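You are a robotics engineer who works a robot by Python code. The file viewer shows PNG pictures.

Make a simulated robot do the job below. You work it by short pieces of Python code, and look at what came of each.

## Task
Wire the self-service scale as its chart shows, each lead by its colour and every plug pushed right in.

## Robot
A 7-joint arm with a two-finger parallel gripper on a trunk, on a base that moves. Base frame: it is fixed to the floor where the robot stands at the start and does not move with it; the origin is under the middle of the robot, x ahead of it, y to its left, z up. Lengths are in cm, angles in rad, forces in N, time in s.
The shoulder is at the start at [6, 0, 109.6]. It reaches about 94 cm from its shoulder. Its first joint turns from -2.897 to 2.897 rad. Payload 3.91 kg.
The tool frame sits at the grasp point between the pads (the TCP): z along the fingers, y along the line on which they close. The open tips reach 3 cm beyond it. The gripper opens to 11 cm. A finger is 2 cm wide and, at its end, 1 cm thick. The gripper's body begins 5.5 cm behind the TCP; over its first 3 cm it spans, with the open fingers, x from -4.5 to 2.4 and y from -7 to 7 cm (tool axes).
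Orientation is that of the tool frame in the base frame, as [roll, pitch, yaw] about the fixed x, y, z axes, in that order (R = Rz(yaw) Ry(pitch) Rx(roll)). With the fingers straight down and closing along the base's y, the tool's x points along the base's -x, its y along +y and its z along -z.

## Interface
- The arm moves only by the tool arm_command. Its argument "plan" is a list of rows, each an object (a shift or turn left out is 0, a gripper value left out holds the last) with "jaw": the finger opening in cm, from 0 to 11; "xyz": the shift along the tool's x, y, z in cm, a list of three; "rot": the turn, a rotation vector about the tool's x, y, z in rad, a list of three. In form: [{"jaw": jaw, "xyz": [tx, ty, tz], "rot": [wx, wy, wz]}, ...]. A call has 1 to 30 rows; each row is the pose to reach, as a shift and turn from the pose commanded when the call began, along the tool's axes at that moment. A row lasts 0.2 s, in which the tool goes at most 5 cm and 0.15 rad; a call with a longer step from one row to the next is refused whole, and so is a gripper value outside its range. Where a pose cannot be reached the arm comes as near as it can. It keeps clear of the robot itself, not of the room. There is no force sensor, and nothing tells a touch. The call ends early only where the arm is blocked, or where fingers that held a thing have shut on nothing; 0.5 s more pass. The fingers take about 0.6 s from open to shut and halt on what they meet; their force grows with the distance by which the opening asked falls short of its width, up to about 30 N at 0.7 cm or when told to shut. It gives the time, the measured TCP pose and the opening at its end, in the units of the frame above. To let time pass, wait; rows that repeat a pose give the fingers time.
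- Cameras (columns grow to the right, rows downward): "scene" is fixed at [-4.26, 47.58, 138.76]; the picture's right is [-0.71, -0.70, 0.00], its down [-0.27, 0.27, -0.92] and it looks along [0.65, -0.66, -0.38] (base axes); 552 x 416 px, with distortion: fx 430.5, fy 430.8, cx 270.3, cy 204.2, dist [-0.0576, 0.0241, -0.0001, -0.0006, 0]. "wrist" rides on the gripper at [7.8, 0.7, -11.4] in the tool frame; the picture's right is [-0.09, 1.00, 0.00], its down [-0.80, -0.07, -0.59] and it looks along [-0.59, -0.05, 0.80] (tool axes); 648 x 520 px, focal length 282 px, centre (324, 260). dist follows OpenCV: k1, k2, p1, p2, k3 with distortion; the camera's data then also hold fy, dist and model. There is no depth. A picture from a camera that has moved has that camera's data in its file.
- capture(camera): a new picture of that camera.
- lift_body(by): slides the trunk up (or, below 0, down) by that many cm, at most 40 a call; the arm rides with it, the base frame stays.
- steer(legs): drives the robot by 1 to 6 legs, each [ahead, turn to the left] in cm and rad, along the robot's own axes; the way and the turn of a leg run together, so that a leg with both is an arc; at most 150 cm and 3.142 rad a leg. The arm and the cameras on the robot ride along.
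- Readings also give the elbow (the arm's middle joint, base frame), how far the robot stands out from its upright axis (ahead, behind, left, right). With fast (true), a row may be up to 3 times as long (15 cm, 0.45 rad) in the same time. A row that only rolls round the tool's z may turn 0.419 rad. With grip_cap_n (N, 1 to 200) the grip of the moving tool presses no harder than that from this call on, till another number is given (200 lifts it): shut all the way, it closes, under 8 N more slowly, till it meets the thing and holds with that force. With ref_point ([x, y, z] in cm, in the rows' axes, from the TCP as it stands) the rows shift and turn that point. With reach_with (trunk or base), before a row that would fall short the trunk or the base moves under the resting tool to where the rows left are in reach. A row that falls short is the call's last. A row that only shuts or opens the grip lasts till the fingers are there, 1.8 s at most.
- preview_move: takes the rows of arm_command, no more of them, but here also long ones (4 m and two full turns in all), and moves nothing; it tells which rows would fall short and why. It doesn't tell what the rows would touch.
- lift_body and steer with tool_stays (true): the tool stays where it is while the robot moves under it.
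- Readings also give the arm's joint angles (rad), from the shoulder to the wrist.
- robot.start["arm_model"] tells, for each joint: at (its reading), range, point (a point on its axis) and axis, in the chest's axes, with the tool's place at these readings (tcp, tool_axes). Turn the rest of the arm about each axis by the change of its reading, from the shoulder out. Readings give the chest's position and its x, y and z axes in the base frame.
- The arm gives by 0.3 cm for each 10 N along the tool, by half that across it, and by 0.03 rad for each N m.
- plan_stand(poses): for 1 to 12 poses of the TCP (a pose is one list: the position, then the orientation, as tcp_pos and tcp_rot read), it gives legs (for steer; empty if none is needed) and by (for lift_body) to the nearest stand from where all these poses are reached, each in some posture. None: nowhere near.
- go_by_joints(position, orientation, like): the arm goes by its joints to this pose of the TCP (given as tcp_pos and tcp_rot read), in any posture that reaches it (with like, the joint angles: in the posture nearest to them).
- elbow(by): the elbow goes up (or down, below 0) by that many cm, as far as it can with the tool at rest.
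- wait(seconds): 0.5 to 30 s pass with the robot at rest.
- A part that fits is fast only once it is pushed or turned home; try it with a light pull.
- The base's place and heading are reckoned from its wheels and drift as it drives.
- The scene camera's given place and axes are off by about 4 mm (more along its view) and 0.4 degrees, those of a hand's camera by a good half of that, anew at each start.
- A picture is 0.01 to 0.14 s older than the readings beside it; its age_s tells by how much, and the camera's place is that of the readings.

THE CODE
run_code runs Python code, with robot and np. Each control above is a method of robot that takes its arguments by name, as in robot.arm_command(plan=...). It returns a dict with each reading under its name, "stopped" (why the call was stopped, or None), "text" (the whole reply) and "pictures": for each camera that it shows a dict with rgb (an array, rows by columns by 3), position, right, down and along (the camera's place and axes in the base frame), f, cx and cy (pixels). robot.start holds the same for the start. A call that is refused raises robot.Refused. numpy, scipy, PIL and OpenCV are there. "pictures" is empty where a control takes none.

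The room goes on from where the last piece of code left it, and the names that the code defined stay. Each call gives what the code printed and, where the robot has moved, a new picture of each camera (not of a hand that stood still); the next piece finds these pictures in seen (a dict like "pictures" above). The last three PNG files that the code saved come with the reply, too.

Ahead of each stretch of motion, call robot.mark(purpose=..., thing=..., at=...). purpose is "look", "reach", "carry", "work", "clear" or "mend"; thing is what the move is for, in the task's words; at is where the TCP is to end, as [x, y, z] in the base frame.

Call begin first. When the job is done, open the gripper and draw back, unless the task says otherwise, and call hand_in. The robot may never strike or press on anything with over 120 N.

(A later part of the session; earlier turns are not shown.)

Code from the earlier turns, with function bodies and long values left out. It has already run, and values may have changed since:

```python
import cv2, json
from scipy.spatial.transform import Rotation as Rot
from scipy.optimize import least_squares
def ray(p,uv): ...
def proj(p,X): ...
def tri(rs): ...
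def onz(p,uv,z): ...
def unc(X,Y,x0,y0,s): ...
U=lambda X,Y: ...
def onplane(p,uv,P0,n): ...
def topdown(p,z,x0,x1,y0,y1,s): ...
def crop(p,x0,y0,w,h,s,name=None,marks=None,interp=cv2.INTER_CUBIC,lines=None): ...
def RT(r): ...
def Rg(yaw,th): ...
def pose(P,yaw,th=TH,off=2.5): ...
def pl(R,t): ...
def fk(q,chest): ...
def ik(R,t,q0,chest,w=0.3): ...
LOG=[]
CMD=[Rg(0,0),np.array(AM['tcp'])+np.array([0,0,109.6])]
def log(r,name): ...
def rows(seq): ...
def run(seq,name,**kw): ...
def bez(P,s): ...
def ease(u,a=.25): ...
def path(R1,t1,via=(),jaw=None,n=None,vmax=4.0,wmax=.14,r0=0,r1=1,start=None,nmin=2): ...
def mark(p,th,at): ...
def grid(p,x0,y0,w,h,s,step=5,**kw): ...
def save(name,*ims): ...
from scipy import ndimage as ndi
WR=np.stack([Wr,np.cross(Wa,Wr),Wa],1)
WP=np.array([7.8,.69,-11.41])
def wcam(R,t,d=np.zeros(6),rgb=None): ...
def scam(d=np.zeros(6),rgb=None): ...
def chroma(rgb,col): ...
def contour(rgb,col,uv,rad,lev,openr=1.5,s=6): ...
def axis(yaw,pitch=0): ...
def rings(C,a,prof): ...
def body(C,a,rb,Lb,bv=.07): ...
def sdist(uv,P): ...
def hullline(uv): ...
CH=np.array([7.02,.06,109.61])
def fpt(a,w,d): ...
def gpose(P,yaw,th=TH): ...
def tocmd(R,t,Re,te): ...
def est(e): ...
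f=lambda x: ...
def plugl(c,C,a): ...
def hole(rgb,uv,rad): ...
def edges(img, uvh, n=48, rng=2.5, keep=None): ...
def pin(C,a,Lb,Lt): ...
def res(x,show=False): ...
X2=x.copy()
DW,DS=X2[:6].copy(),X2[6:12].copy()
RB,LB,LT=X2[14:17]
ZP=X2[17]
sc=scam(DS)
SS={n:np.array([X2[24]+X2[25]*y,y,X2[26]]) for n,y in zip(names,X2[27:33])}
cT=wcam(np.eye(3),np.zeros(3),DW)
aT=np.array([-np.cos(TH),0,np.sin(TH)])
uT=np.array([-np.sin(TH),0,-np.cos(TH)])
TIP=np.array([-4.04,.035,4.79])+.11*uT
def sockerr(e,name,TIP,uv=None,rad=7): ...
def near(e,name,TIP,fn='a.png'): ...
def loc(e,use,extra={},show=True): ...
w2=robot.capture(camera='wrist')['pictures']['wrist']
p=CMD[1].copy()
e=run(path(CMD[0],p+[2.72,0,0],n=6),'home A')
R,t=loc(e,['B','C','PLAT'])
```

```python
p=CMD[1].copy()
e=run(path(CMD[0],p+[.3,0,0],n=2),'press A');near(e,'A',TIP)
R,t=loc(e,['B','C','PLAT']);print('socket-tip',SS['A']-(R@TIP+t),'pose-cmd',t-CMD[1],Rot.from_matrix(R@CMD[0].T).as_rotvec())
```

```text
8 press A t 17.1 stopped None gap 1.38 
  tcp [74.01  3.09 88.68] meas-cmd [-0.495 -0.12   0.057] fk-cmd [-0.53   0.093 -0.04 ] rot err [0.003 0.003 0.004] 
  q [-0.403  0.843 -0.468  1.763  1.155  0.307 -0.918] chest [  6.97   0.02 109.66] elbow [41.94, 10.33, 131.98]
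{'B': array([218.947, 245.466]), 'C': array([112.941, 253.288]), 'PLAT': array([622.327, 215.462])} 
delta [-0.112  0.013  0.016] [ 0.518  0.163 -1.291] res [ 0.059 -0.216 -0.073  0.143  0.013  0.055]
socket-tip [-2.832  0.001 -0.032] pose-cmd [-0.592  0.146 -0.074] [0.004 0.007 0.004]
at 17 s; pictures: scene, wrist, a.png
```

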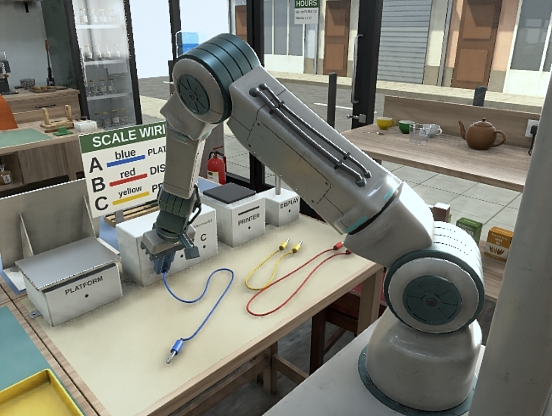

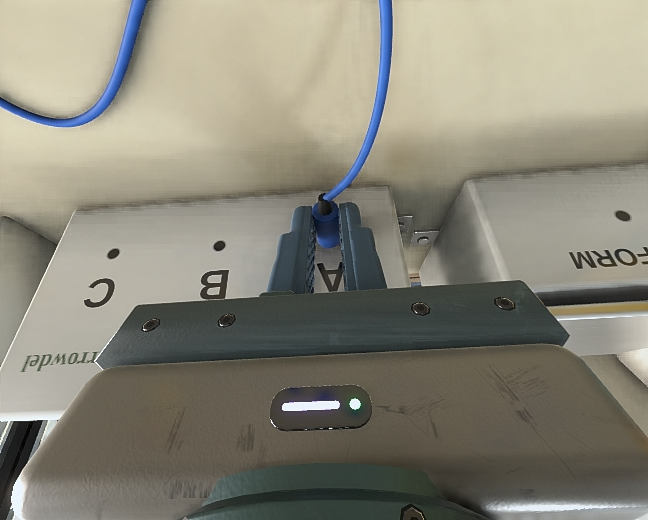

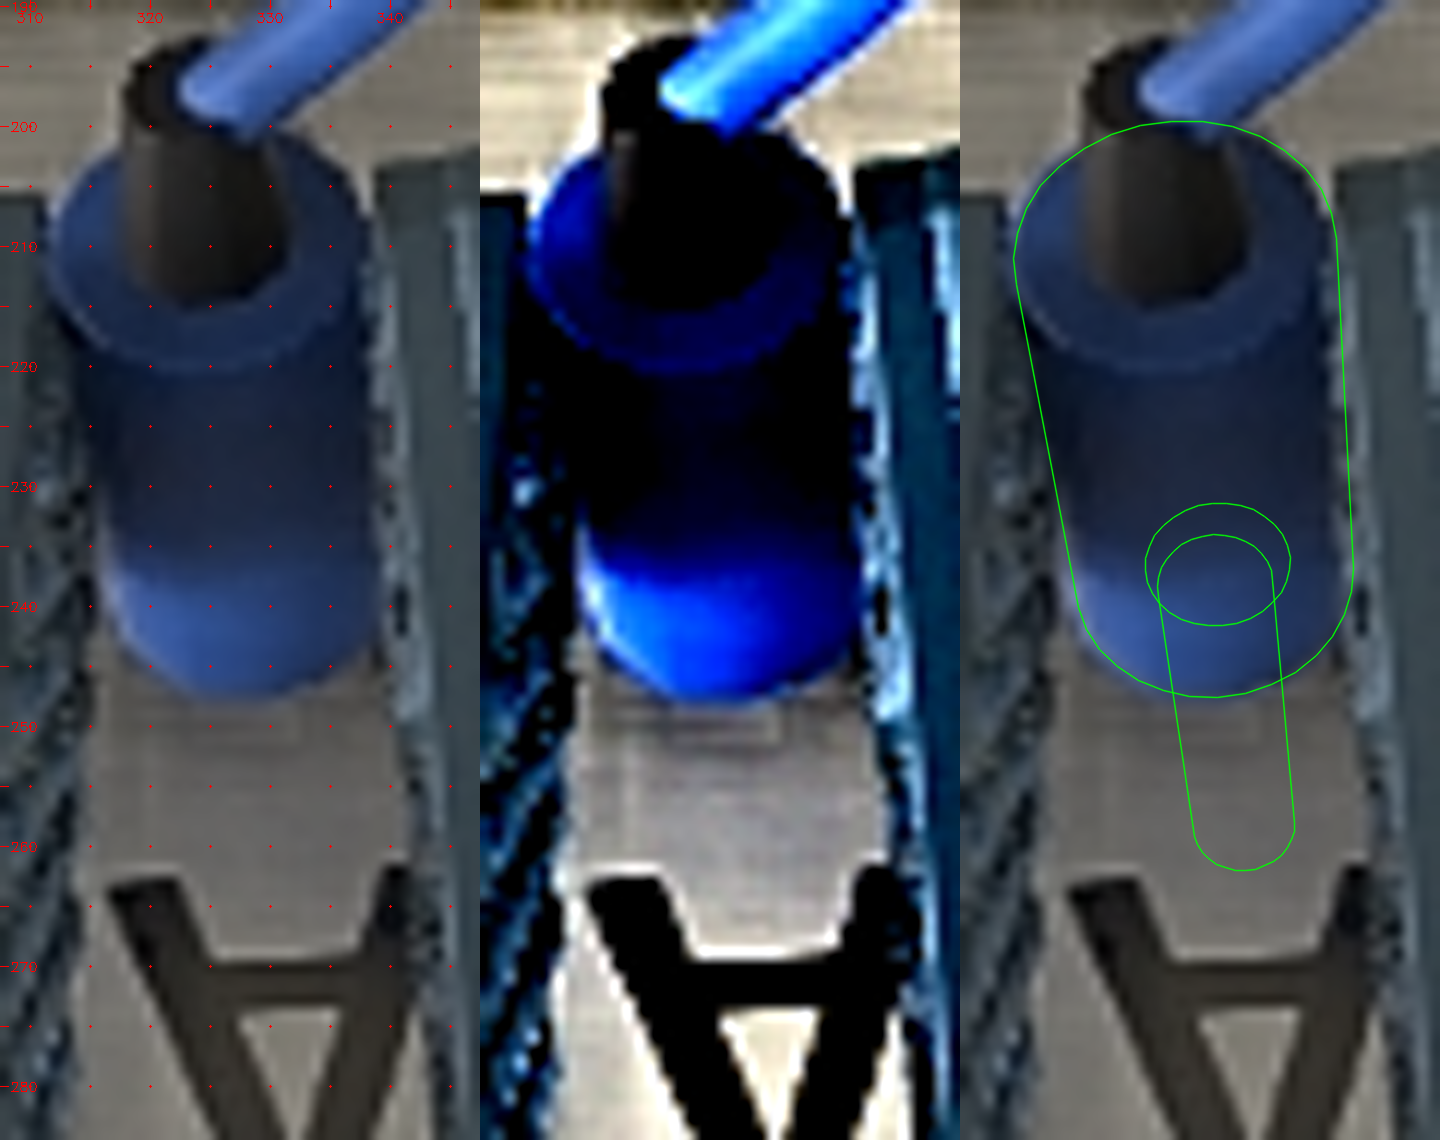

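```python
p=CMD[1].copy()
e=run(path(CMD[0],p+[.25,0,0],n=2),'press A2');near(e,'A',TIP)
R,t=loc(e,['B','C','PLAT']);print('socket-tip',SS['A']-(R@TIP+t),'pose-cmd',t-CMD[1],Rot.from_matrix(R@CMD[0].T).as_rotvec())
```

```text
9 press A2 t 17.6 stopped None gap 1.38 
  tcp [74.03  3.09 88.7 ] meas-cmd [-0.725 -0.12   0.077] fk-cmd [-0.756  0.156 -0.047] rot err [0.006 0.012 0.002] 
  q [-0.408  0.848 -0.48   1.756  1.145  0.323 -0.901] chest [  6.93   0.16 109.65] elbow [42.02, 10.36, 132.27]
{'B': array([218.879, 245.556]), 'C': array([112.847, 253.622]), 'PLAT': array([622.673, 214.822])} 
delta [-0.142  0.089  0.029] [-1.172  0.201  0.265] res [ 0.114 -0.019 -0.103  0.029  0.019 -0.028]
socket-tip [-2.848  0.006 -0.008] pose-cmd [-0.809  0.145 -0.058] [0.005 0.014 0.003]
at 18 s; pictures: scene, wrist, a.png
```

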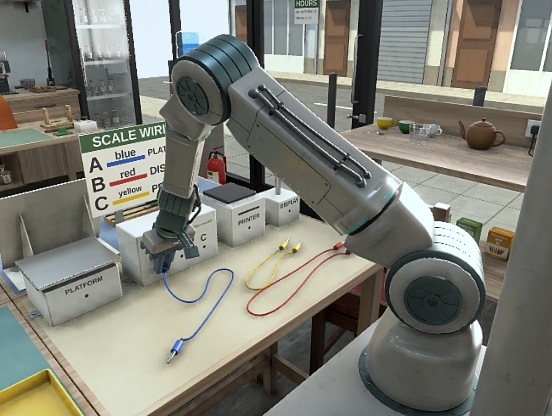

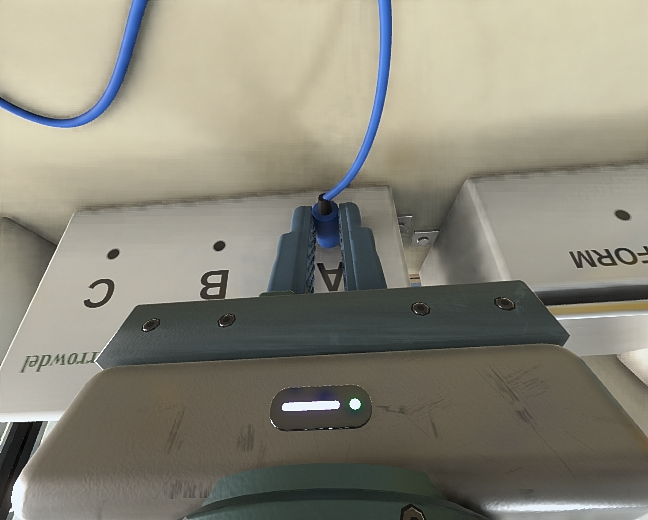

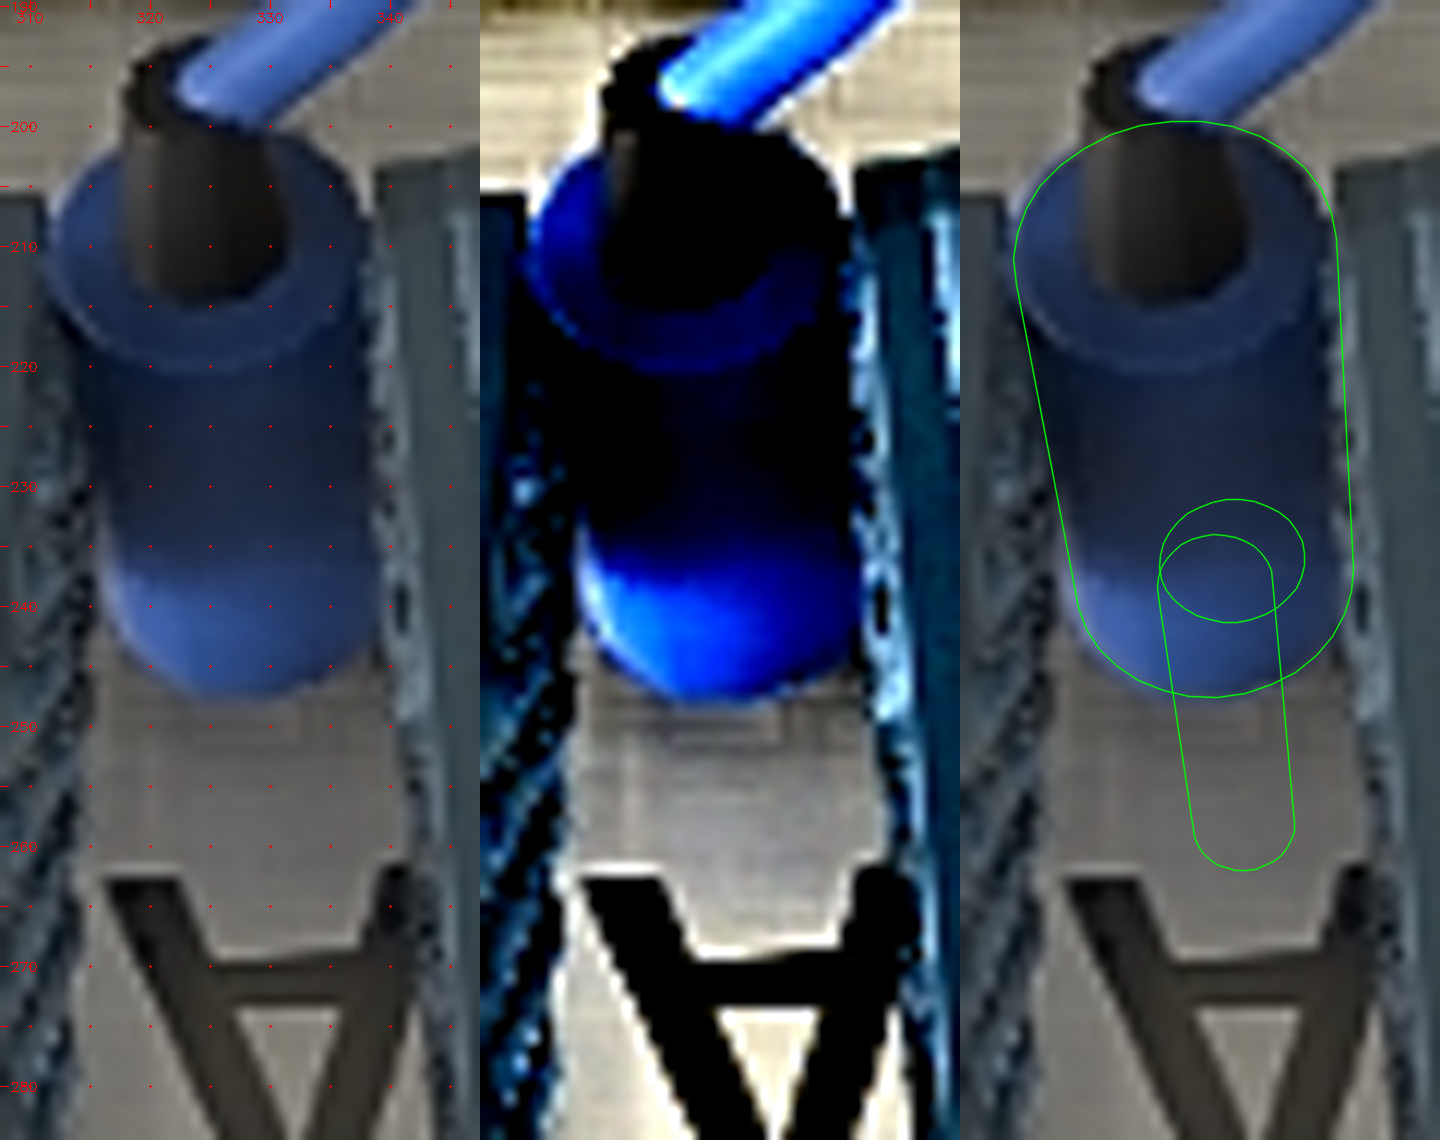

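```python
p=CMD[1].copy()
mark('work','blue lead, light pull on the plug in socket A',p+[-1.03,0,0])
e=run(path(CMD[0],p+[-1.03,0,0],n=3),'pull A')
R,t=loc(e,['B','C','PLAT']);print('socket-tip',SS['A']-(R@TIP+t),'pose-cmd',t-CMD[1],Rot.from_matrix(R@CMD[0].T).as_rotvec())
save('b.png',grid(e['scene'],140,315,80,65,14,lines=plugl(sc,np.r_[X2[21:23],ZP],axis(X2[23]))))
```

```text
10 pull A t 18.4 stopped None gap 1.38 
  tcp [73.98  3.1  88.65] meas-cmd [ 0.255 -0.11   0.027] fk-cmd [0.21  0.07  0.117] rot err [ 0.001 -0.003  0.002] 
  q [-0.391  0.831 -0.447  1.777  1.168  0.283 -0.939] chest [  7.12   0.01 109.71] elbow [42.07, 9.94, 132.63]
{'B': array([218.881, 245.485]), 'C': array([113.067, 253.196]), 'PLAT': array([622.804, 215.933])} 
delta [ 0.053  0.044 -0.128] [-0.553  0.174 -0.044] res [ 0.031 -0.109  0.012  0.072 -0.024 -0.001]
socket-tip [-2.83  -0.005 -0.048] pose-cmd [ 0.163  0.163 -0.111] [ 0.002 -0.002  0.003]
at 18 s; pictures: scene, wrist, b.png
```

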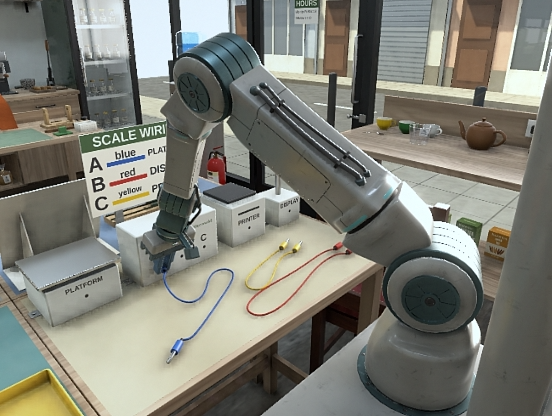

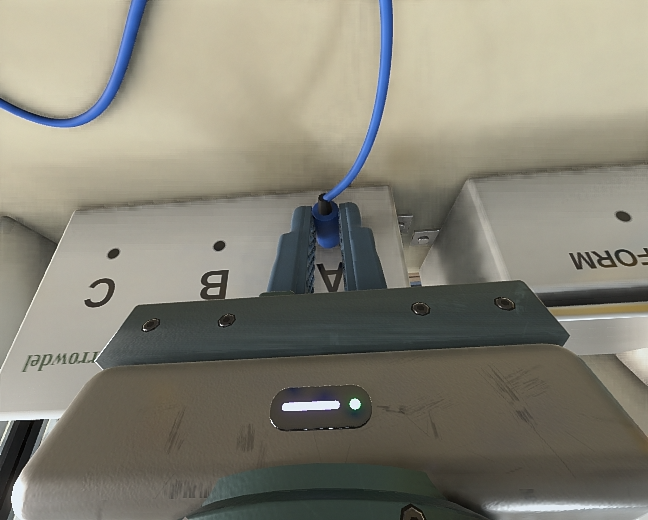

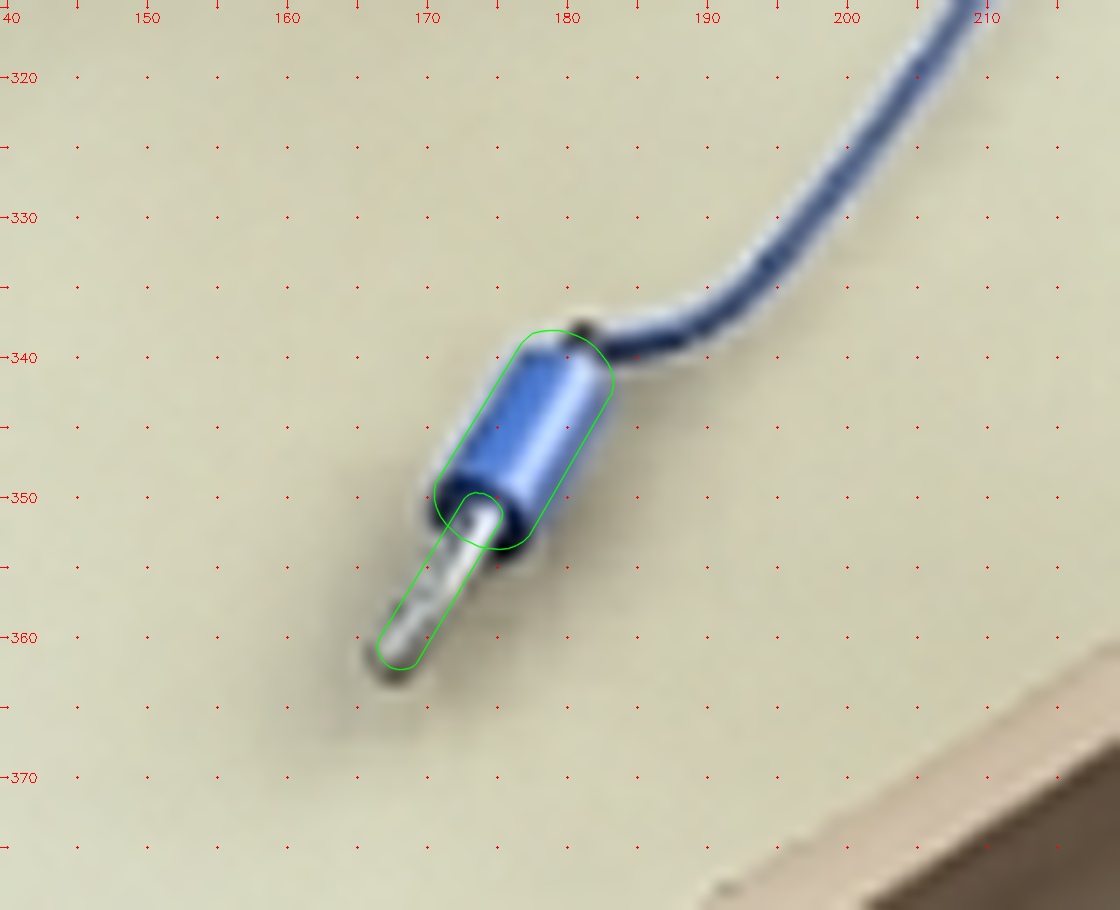

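```python
def release_to(Rt,tt,thing,nxt,name,down=7,up=8):
    out=CMD[1]+np.array([-1.5,0,3.5])
    mark('clear',thing,out)
    run([(CMD[0],CMD[1]+[.08,0,0],3.2),(CMD[0],CMD[1]+[.08,0,0],3.2)][:1],'open')
    mark('reach',nxt,tt)
def goto(Rt,tt,via,name,pre=(),**kw):
    seq=list(pre)+path(Rt,tt,via=via,**kw)
    pv=robot.preview_move(plan=rows(seq))['text'];print(len(seq),pv)
    assert 'every row' in pv
    return run(seq,name)
def letgo(thing,name):
    out=CMD[1]+np.array([-2.2,0,3.2])
    mark('clear',thing,out)
    return run([(CMD[0],CMD[1].copy(),3.2)]+path(CMD[0],out,n=3),name)
e=letgo('blue lead, plug in socket A','off A')
R,t=loc(e,['B','C','PLAT']);c=wcam(R,t,DW,e['wrist']['rgb']);Pc=SS['A']-[LB/2,0,0];uv=proj(c,Pc)
save('b.png',crop(c,uv[0]-40,uv[1]-50,80,100,8),crop(c,uv[0]-40,uv[1]-50,80,100,8,lines=plugl(c,Pc,axis(0))[:1]))
Rt,tt=LOG[3]['cR'],LOG[3]['ct']+np.r_[X2[21:23]-X2[18:20],0.02]
mark('reach','blue lead, second plug',tt)
e=goto(Rt,tt,[CMD[1]+[-5,0,3],tt+[0,0,9]],'at b2',r0=0.03,r1=.88)
save('a.png',grid(e['wrist'],290,185,80,85,9),grid(LOG[2]['wrist'],290,185,80,85,9))
save('c.png',grid(e['scene'],140,250,50,45,14),grid(e['scene'],140,250,50,45,14,lines=plugl(sc,Pc,axis(0))[:1]))
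```

```text
11 off A t 19.9 stopped None gap 3.16 
  tcp [71.57  3.26 91.9 ] meas-cmd [0.045 0.05  0.077] fk-cmd [0.124 0.077 0.027] rot err [ 0.001 -0.004 -0.003] 
  q [-0.459  0.742 -0.517  1.868  1.159  0.304 -0.93 ] chest [  7.17  -0.01 109.65] elbow [39.24, 11.03, 135.43]
{'B': array([237.572, 225.29 ]), 'C': array([149.274, 232.347]), 'PLAT': array([571.647, 198.596])} 
delta [-0.003  0.012 -0.103] [1.045 0.396 0.097] res [-0.061 -0.012  0.07  -0.039 -0.004  0.002]
22 every row is in reach
12 at b2 t 24.6 stopped None gap 3.16 
  tcp [54.07 12.85 85.51] meas-cmd [ 0.188 -0.081  0.025] fk-cmd [0.101 0.064 0.069] rot err [ 0.     0.003 -0.005] 
  q [-0.11   0.757  0.009  1.983  0.635  0.717 -2.559] chest [  7.15   0.02 109.67] elbow [41.79, 3.09, 134.85]
at 25 s; pictures: scene, wrist, b.png, a.png, c.png
```

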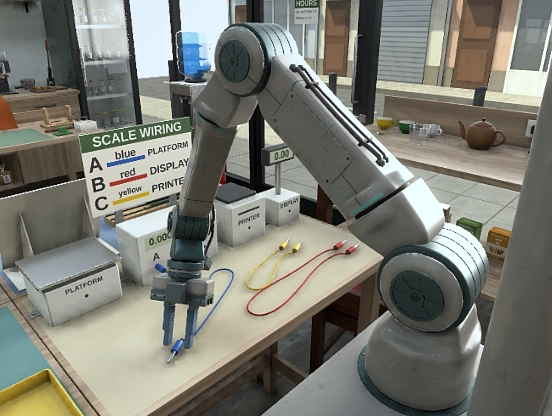

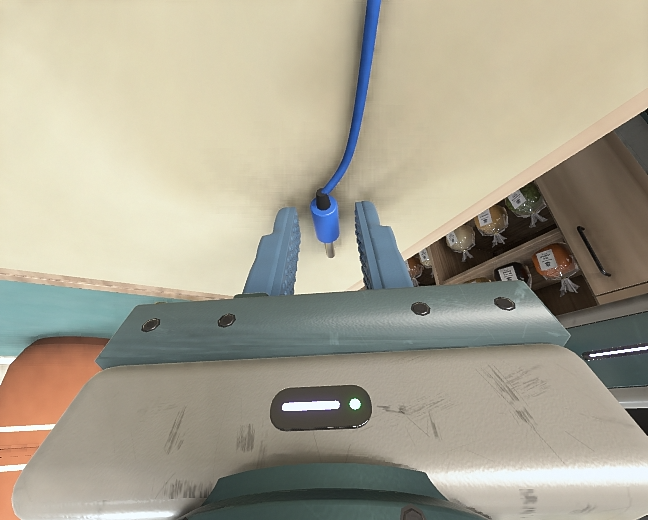

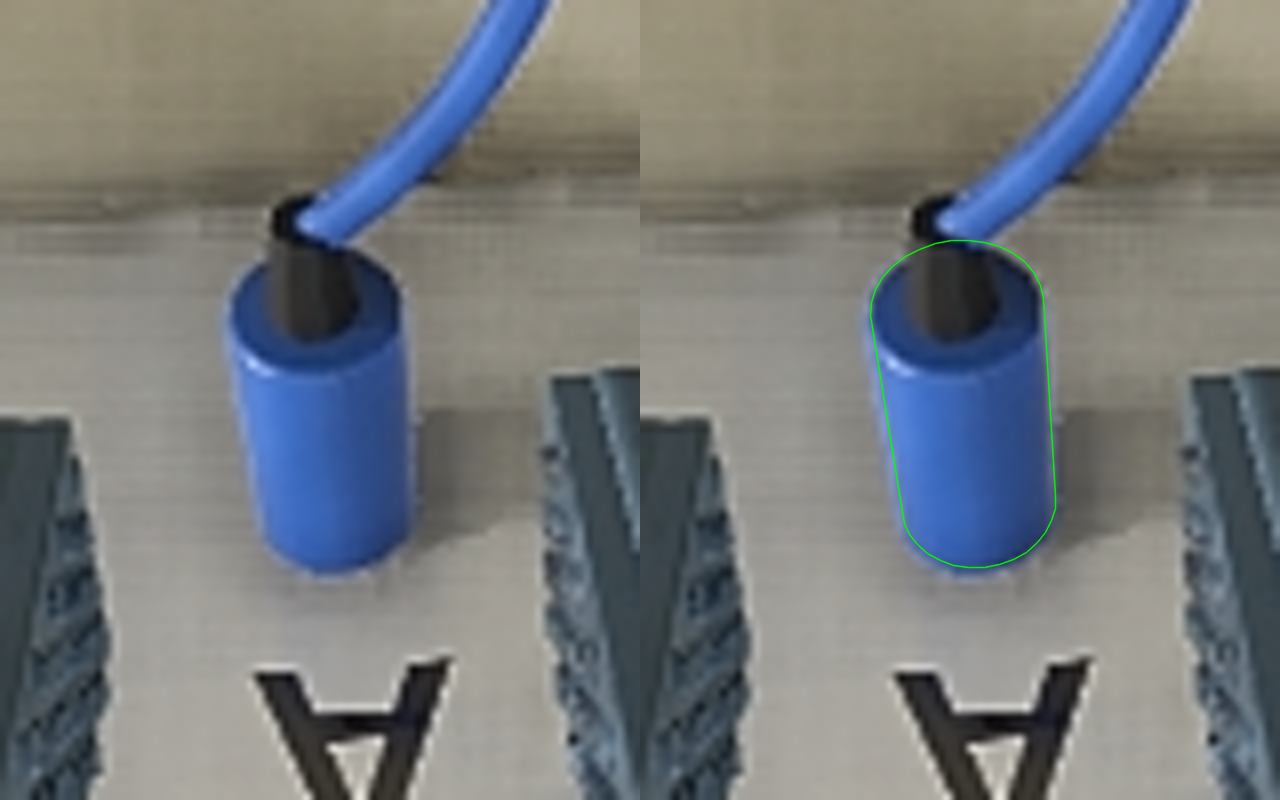

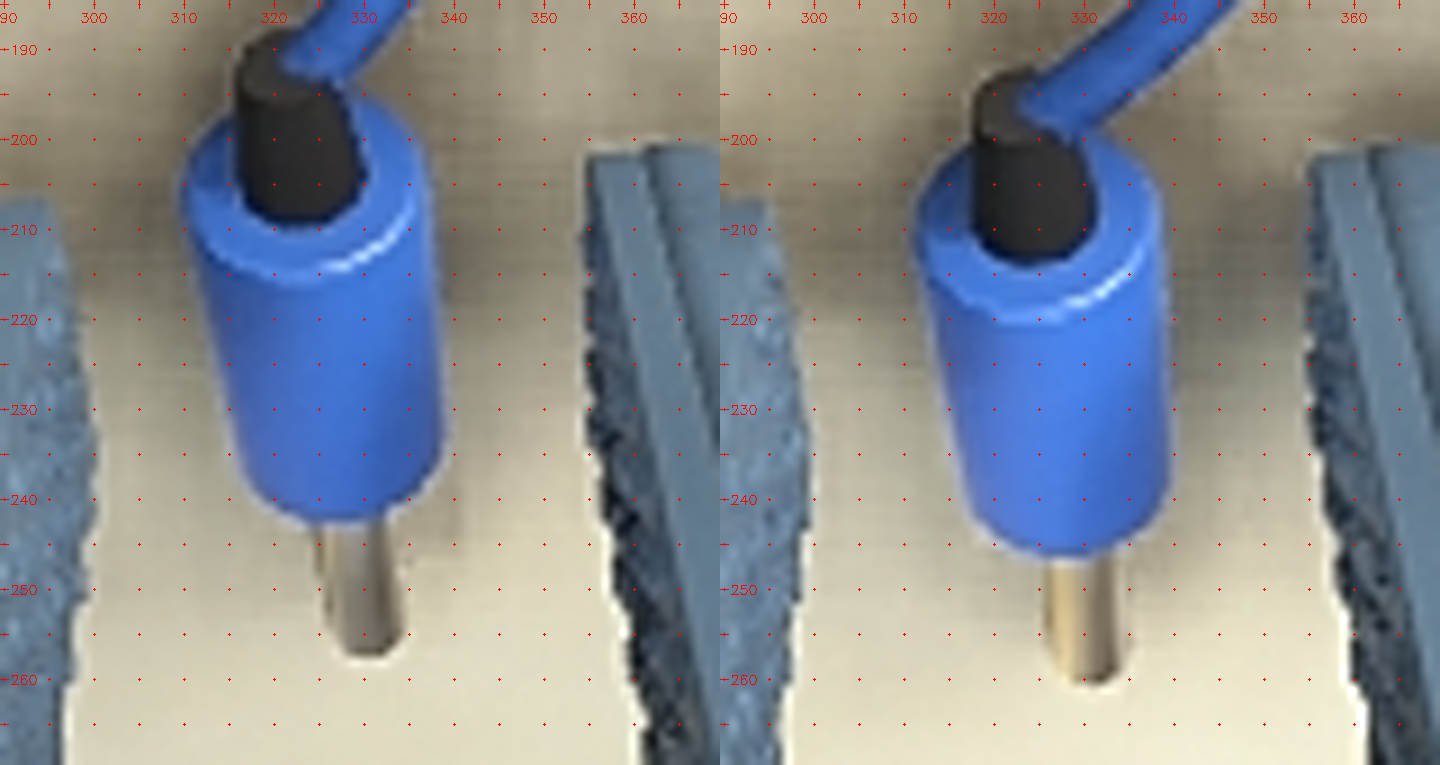

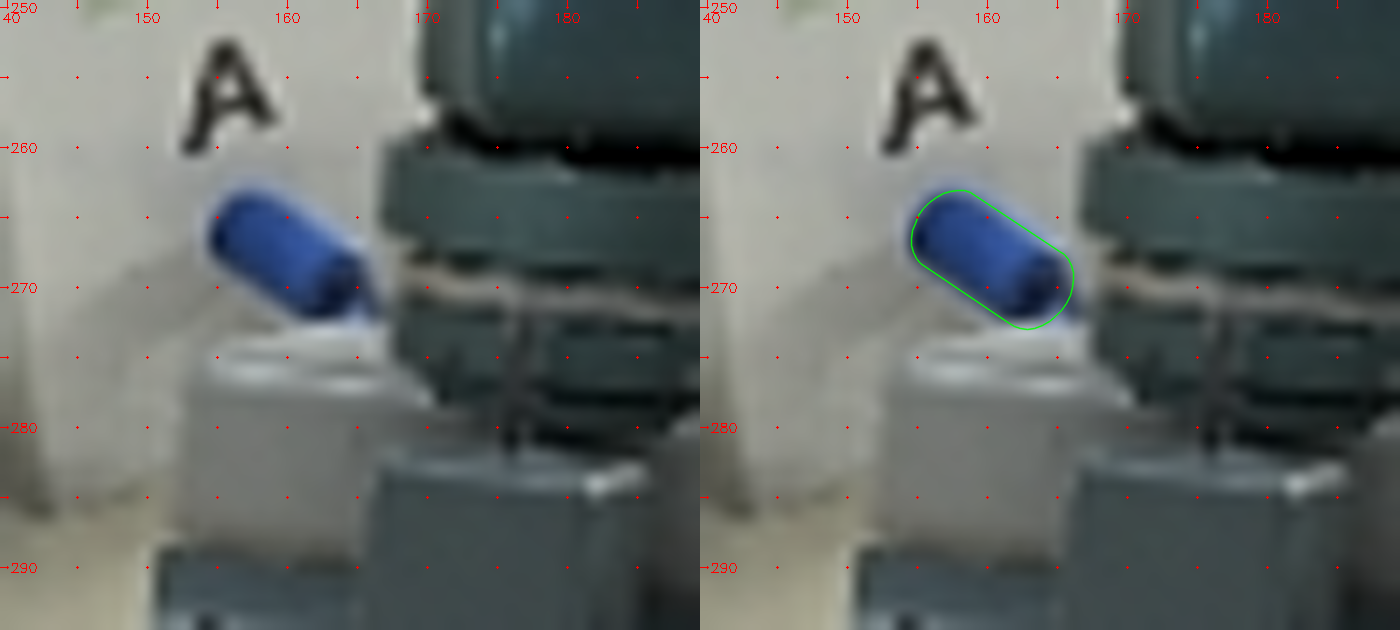

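```python
p=CMD[1]+np.array([0,0,-.19])+CMD[0]@[0,-.05,0]
e=run([(CMD[0],p,None),(CMD[0],p,0)],'grip b2');eg=e
assert 1.2<e['gap']<1.5
Rt,tt=LOG[4]['cR'],LOG[4]['ct']+SS['PLAT']-SS['A']+[0.3,0,-.05]
mark('carry','blue lead, plug for PLATFORM',tt)
e=goto(Rt,tt,[CMD[1]+[0,0,8],tt+[-6,0,3]],'pre PLAT',r0=.08)
near(e,'PLAT',TIP);sockerr(e,'PLAT',TIP)
save('b.png',grid(eg['wrist'],290,185,80,85,9),grid(LOG[3]['wrist'],290,185,80,85,9))
```

```text
13 grip b2 t 25.3 stopped None gap 1.32 
  tcp [54.11 13.09 85.39] meas-cmd [0.186 0.132 0.095] fk-cmd [0.284 0.054 0.163] rot err [ 0.     0.003 -0.007] 
  q [-0.11   0.761  0.009  1.977  0.635  0.716 -2.557] chest [  7.16   0.02 109.67] elbow [41.79, 3.36, 134.32]
20 every row is in reach
14 pre PLAT t 29.8 stopped None gap 1.32 
  tcp [69.44 20.5  88.61] meas-cmd [ 0.136 -0.262  0.007] fk-cmd [ 0.11  -0.111  0.02 ] rot err [-0.006 -0.005 -0.003] 
  q [-0.911  0.906 -0.686  1.791  1.11   0.316 -0.476] chest [  7.17   0.01 109.6 ] elbow [34.53, 23.33, 130.67]
pred [335.282 267.718] seen (array([334.131, 269.608]), (np.float64(9.70606660172483), np.float64(8.665551546697106))) socket [76.863 20.841 86.206] tip [75.007 20.72  86.237] socket-tip [ 1.856  0.12  -0.031]
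at 30 s; pictures: scene, wrist, a.png, b.png
```

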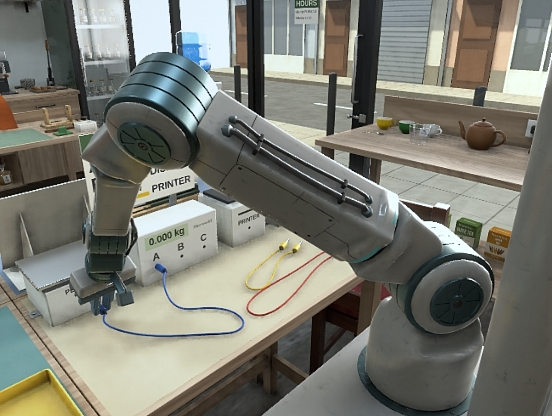

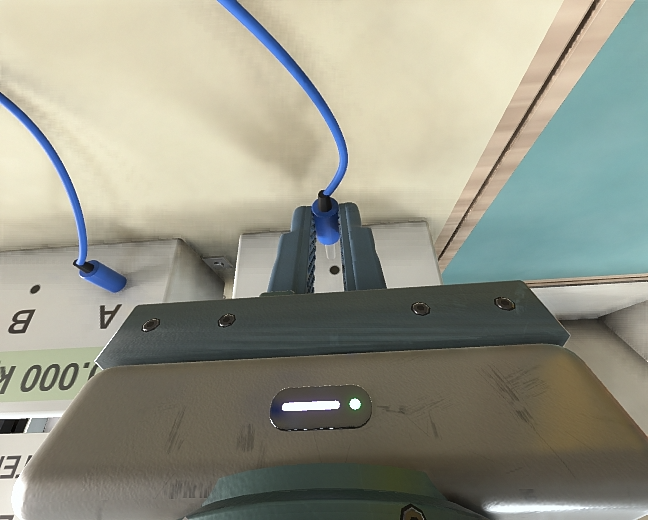

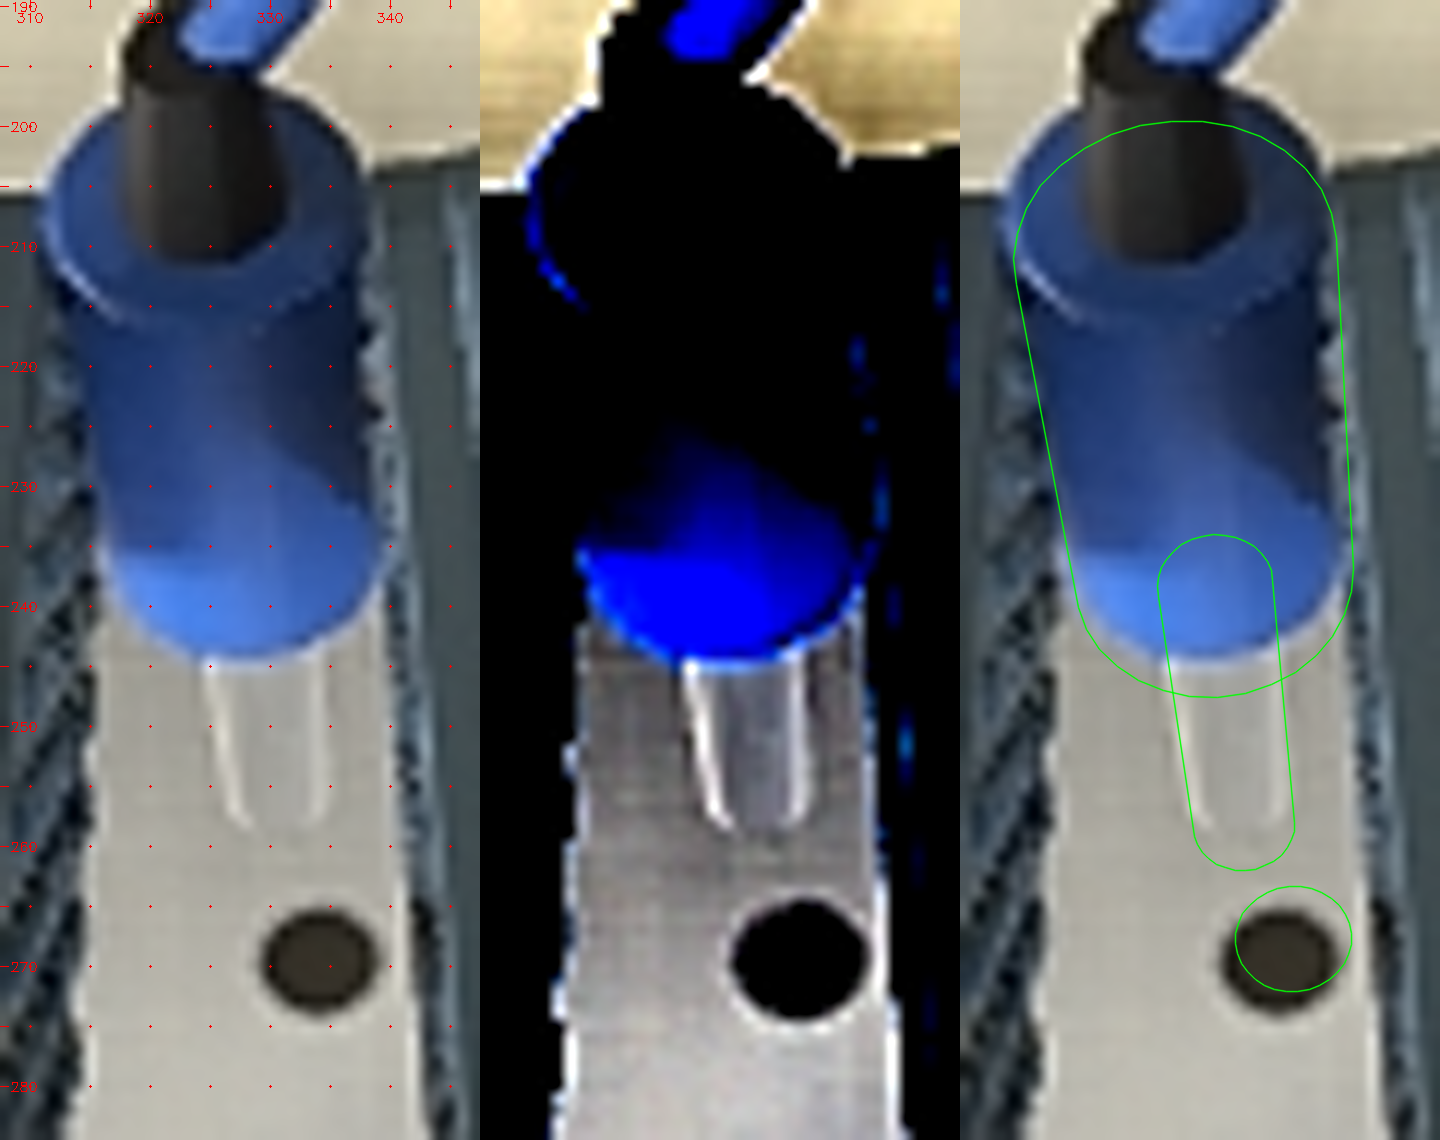

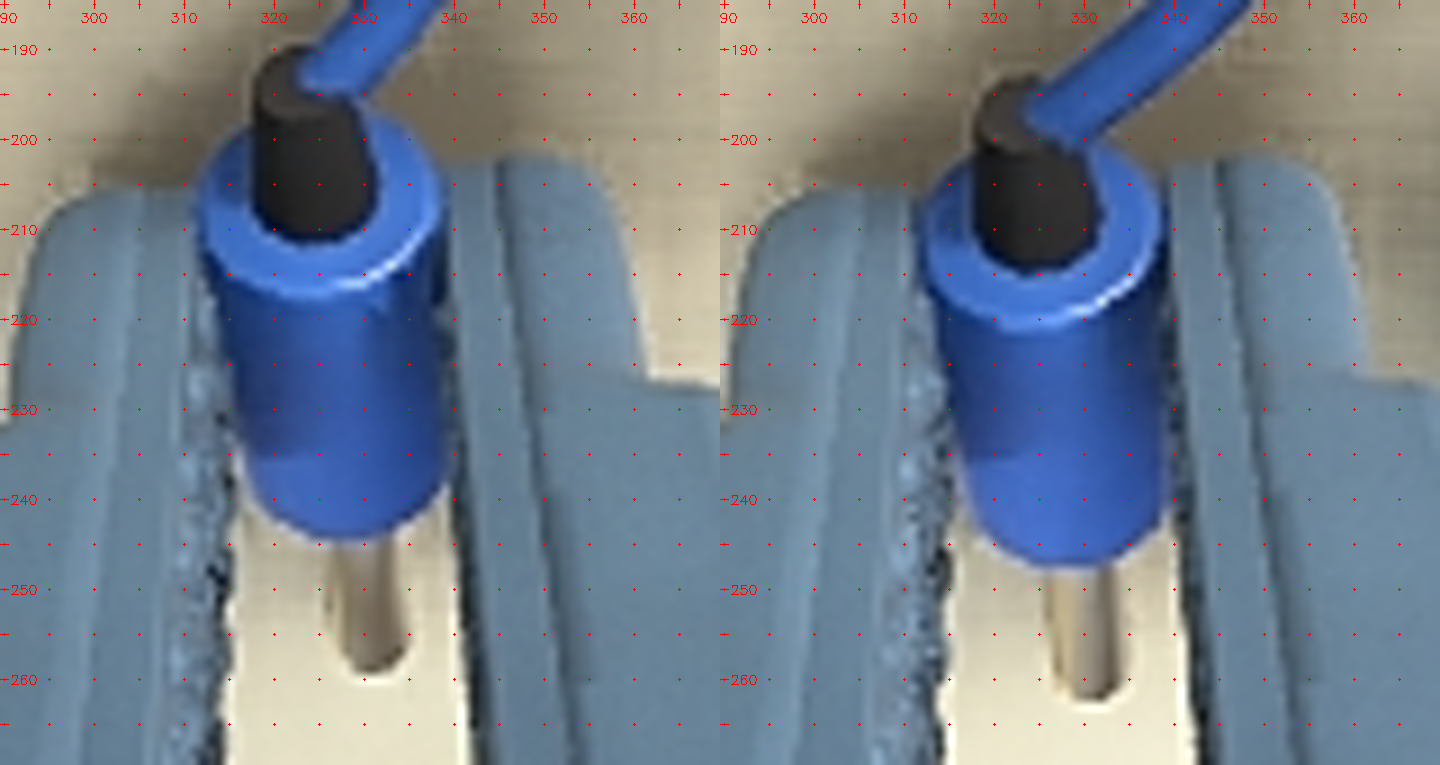

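```python
def intool(e,P):
    R,t=est(e);v=R.T@(P-t);return np.array([v@aT,v[1],v@uT])
P1=np.r_[X2[18:20],ZP];P2=np.r_[X2[21:23],ZP]
for i,P in[(2,P1),(3,P1),(12,P2),(13,P2)]:
    v=intool(LOG[i],P);print(i,v,proj(cT,v[0]*aT+v[2]*uT+[0,v[1],0]))
C0=TIP-aT*LT;print('ref',C0@aT,C0[1],C0@uT,proj(cT,C0))
def shift(A,Bm,box,s=4,rng=8,ch=None):
    x0,y0,x1,y1=box
    f=lambda im:cv2.resize(im.astype(np.float32) if ch is None else ch(im).astype(np.float32),None,fx=s,fy=s,interpolation=cv2.INTER_CUBIC)
    m=cv2.matchTemplate(f(Bm[y0-rng:y1+rng,x0-rng:x1+rng]),f(A[y0:y1,x0:x1]),cv2.TM_CCOEFF_NORMED)
    j,i=np.unravel_index(m.argmax(),m.shape);pk=lambda a,b,c:.5*(a-c)/(a-2*b+c)
    return np.array([(i+pk(*m[j,i-1:i+2]))/s-rng,(j+pk(*m[j-1:j+2,i]))/s-rng]),m.max()
A_,B_=LOG[3]['wrist']['rgb'],LOG[13]['wrist']['rgb']
for nm,bx in[('boot',(315,190,323,200)),('rear',(315,206,335,222)),('front',(318,240,338,250)),('tip',(323,256,338,266))]:print(nm,shift(A_,B_,bx))
R,t=loc(LOG[14],['PLAT','B']);print('socket-tip',SS['PLAT']-(R@TIP+t))
ims=[]
for i,P,yw in[(3,P1,X2[20]),(13,P2,X2[23])]:
    uv=proj(sc,P);R,t=est(LOG[i])
    L=[proj(sc,np.array([(-1,s*.75,0),(-1,s*.75,3),(1,s*.75,3),(1,s*1.7,3),(-1,s*1.7,3),(-1,s*.75,3)])@R.T+t) for s in(1,-1)]
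    ims.append(crop(LOG[i]['scene'],uv[0]-20,uv[1]-25,40,50,16,lines=L+plugl(sc,P,axis(yw))))
save('a.png',*ims)
```

```text
2 [ 1.388 -0.046 -2.467] [325.607 223.601]
3 [ 1.507 -0.037 -2.578] [325.828 223.178]
12 [ 1.361 -0.064 -2.666] [325.128 220.516]
13 [ 1.465  0.134 -2.568] [328.741 222.679]
ref 1.4692256862858086 0.035 -2.4242040487451373 [327.145 224.909]
boot (array([-0.094, -3.563]), np.float32(0.96731144))
rear (array([-0.168, -3.169]), np.float32(0.98244774))
front (array([-0.188, -3.076]), np.float32(0.9684869))
tip (array([ 0.013, -3.062]), np.float32(0.95702))
{'PLAT': array([334.125, 269.609]), 'B': array([ 34.713, 288.81 ])} 
delta [-0.059  0.095 -0.119] [0.718 0.751 0.17 ] res [ 0.048 -0.052 -0.004 -0.021]
socket-tip [ 1.917  0.119 -0.062]
at 30 s; pictures: a.png
```

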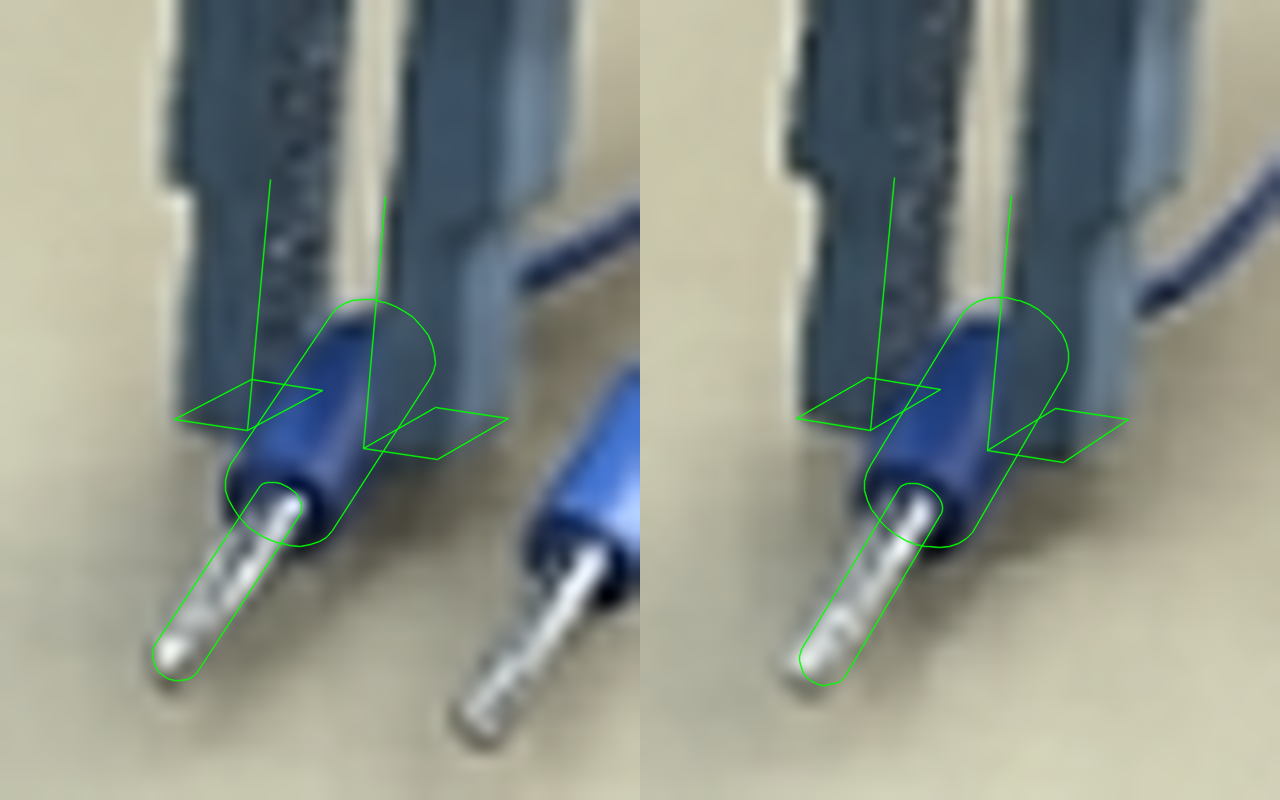

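```python
TIP1=TIP.copy();TIP=TIP1-.235*uT-.02*aT
R,t=loc(LOG[14],['PLAT','B'],show=False);d=SS['PLAT']-(R@TIP+t);print(d,proj(cT,TIP)-proj(cT,TIP1))
mark('work','blue lead, push plug into PLATFORM',CMD[1]+d+[2.83,0,0])
e=run(path(CMD[0],CMD[1]+d-[.5,0,0],n=3),'mouth PLAT');near(e,'PLAT',TIP)
```

```text
[1.936 0.12  0.173] [-0.185 -3.039]
15 mouth PLAT t 30.8 stopped None gap 1.32 
  tcp [70.8  20.69 88.83] meas-cmd [ 0.06  -0.192  0.054] fk-cmd [ 0.002 -0.082  0.065] rot err [ 0.002  0.001 -0.001] 
  q [-0.913  0.939 -0.724  1.74   1.117  0.372 -0.464] chest [  7.16   0.02 109.63] elbow [34.88, 24.1, 129.6]
at 31 s; pictures: scene, wrist, a.png
```

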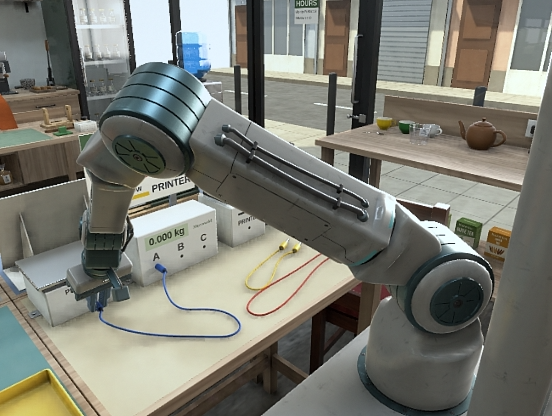

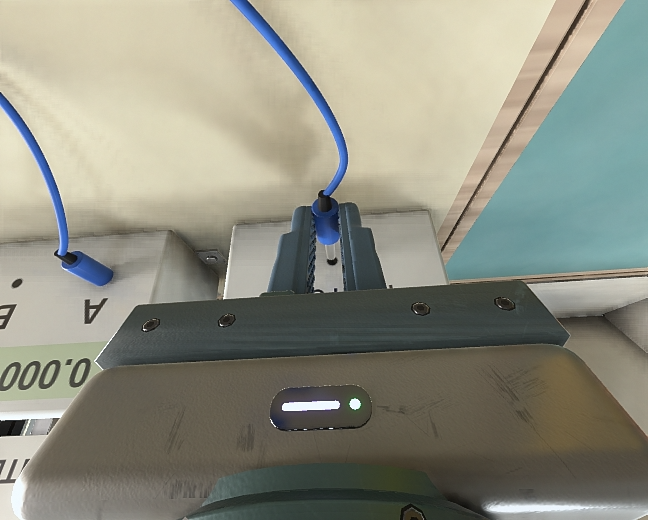

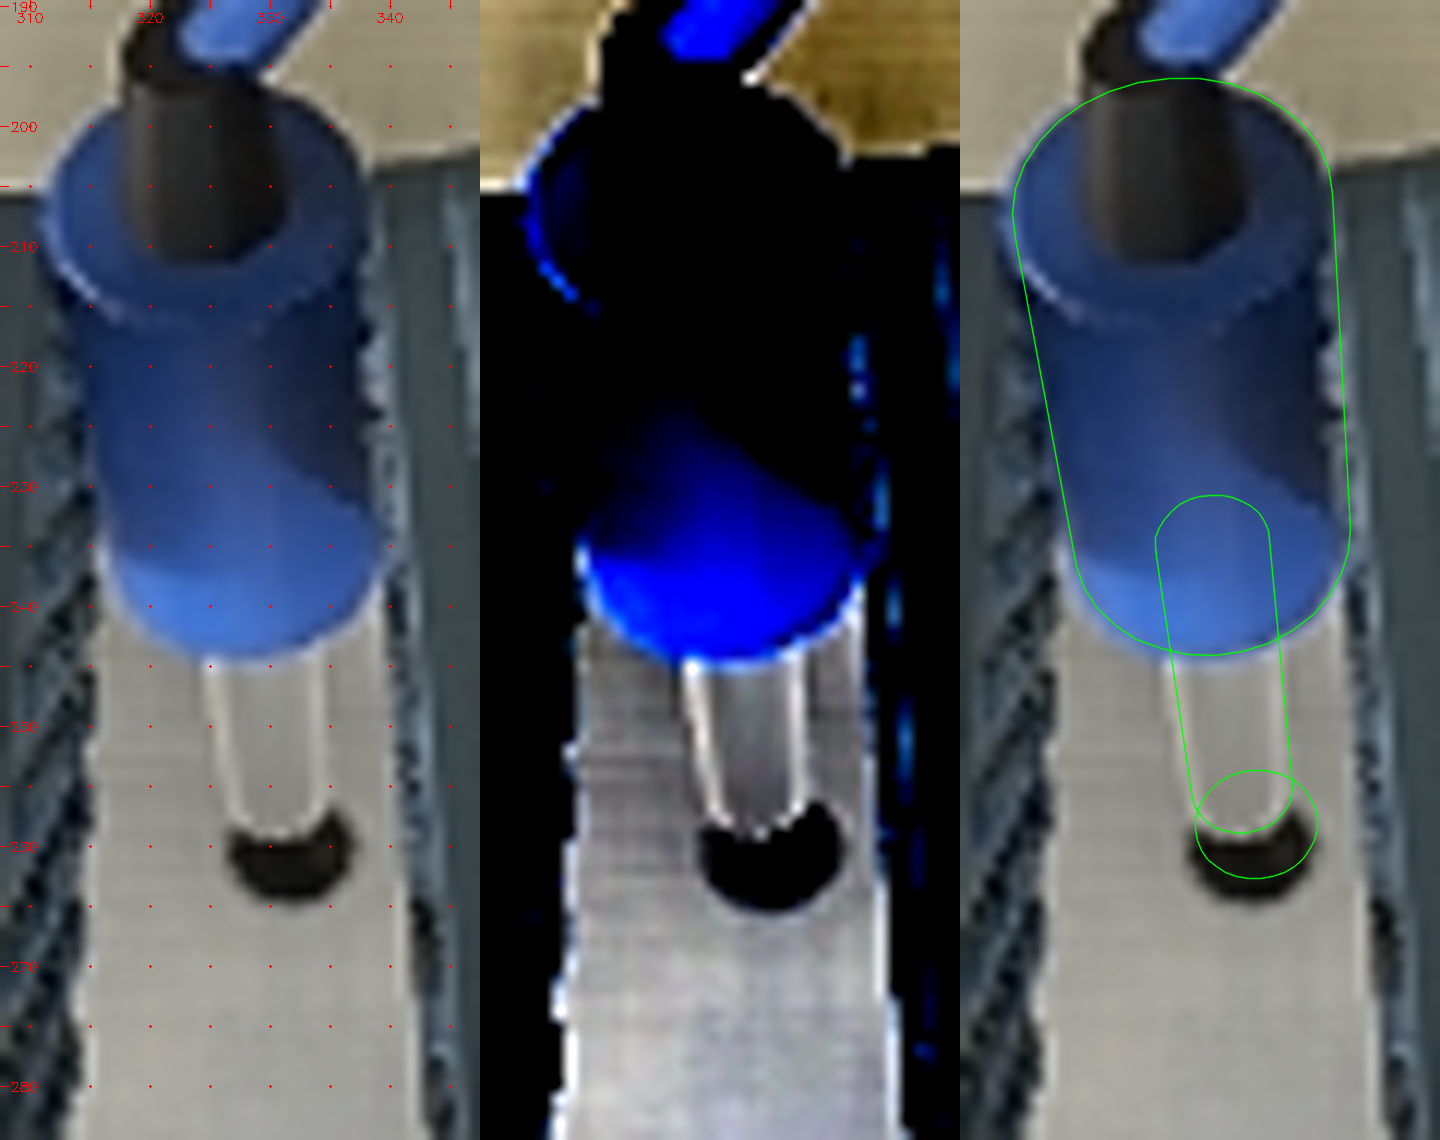

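```python
def arc(rgb,uv,ru=5.25,rv=4.65):
    g=rgb.astype(float)@[.3,.59,.11];P=[]
    for a in np.radians(np.arange(5,176,10)):
        n=np.array([np.cos(a),np.sin(a)]);ts=np.arange(3.2,7.5,.05);Q=np.array(uv)+np.outer(ts,n)
        v=ndi.map_coordinates(g,[Q[:,1],Q[:,0]],order=1);i0=v.argmin();lv=(v[i0]+v[-1])/2;i=i0+np.argmax(v[i0:]>lv);P.append(Q[i])
    P=np.array(P);s=least_squares(lambda c:(np.linalg.norm((P-c)/[ru,rv],axis=1)-1)*5,uv,loss='soft_l1',f_scale=.2);print('arc',s.x,s.fun.std().round(2));return s.x
arc(LOG[5]['wrist']['rgb'],(331,263))
h=arc(e['wrist']['rgb'],(331.8,260.2))
R,t=loc(e,['B'],{'PLAT':h});d=SS['PLAT']-(R@TIP+t);print(d)
assert abs(d[1])<.15 and abs(d[2])<.15
p=CMD[1].copy()
e=run([(CMD[0],p+[k,d[1],d[2]],None) for k in(.25,.55,d[0]+.4)],'start PLAT');near(e,'PLAT',TIP)
```

```text
arc [331.09  263.031] 0.06
arc [331.717 260.291] 0.07
{'PLAT': array([331.717, 260.291]), 'B': array([ 16.616, 282.876])} 
delta [-0.076  0.045 -0.122] [ 0.682  0.691 -0.357] res [ 0.047 -0.099 -0.007 -0.023]
[0.629 0.013 0.018]
16 start PLAT t 31.8 stopped None gap 1.32 
  tcp [72.01 20.73 88.77] meas-cmd [ 0.24  -0.165 -0.024] fk-cmd [ 0.134 -0.038 -0.015] rot err [ 0.001  0.002 -0.003] 
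  q [-0.904  0.965 -0.737  1.696  1.101  0.396 -0.435] chest [  7.14   0.01 109.63] elbow [35.23, 24.21, 128.77]
at 32 s; pictures: scene, wrist, a.png
```

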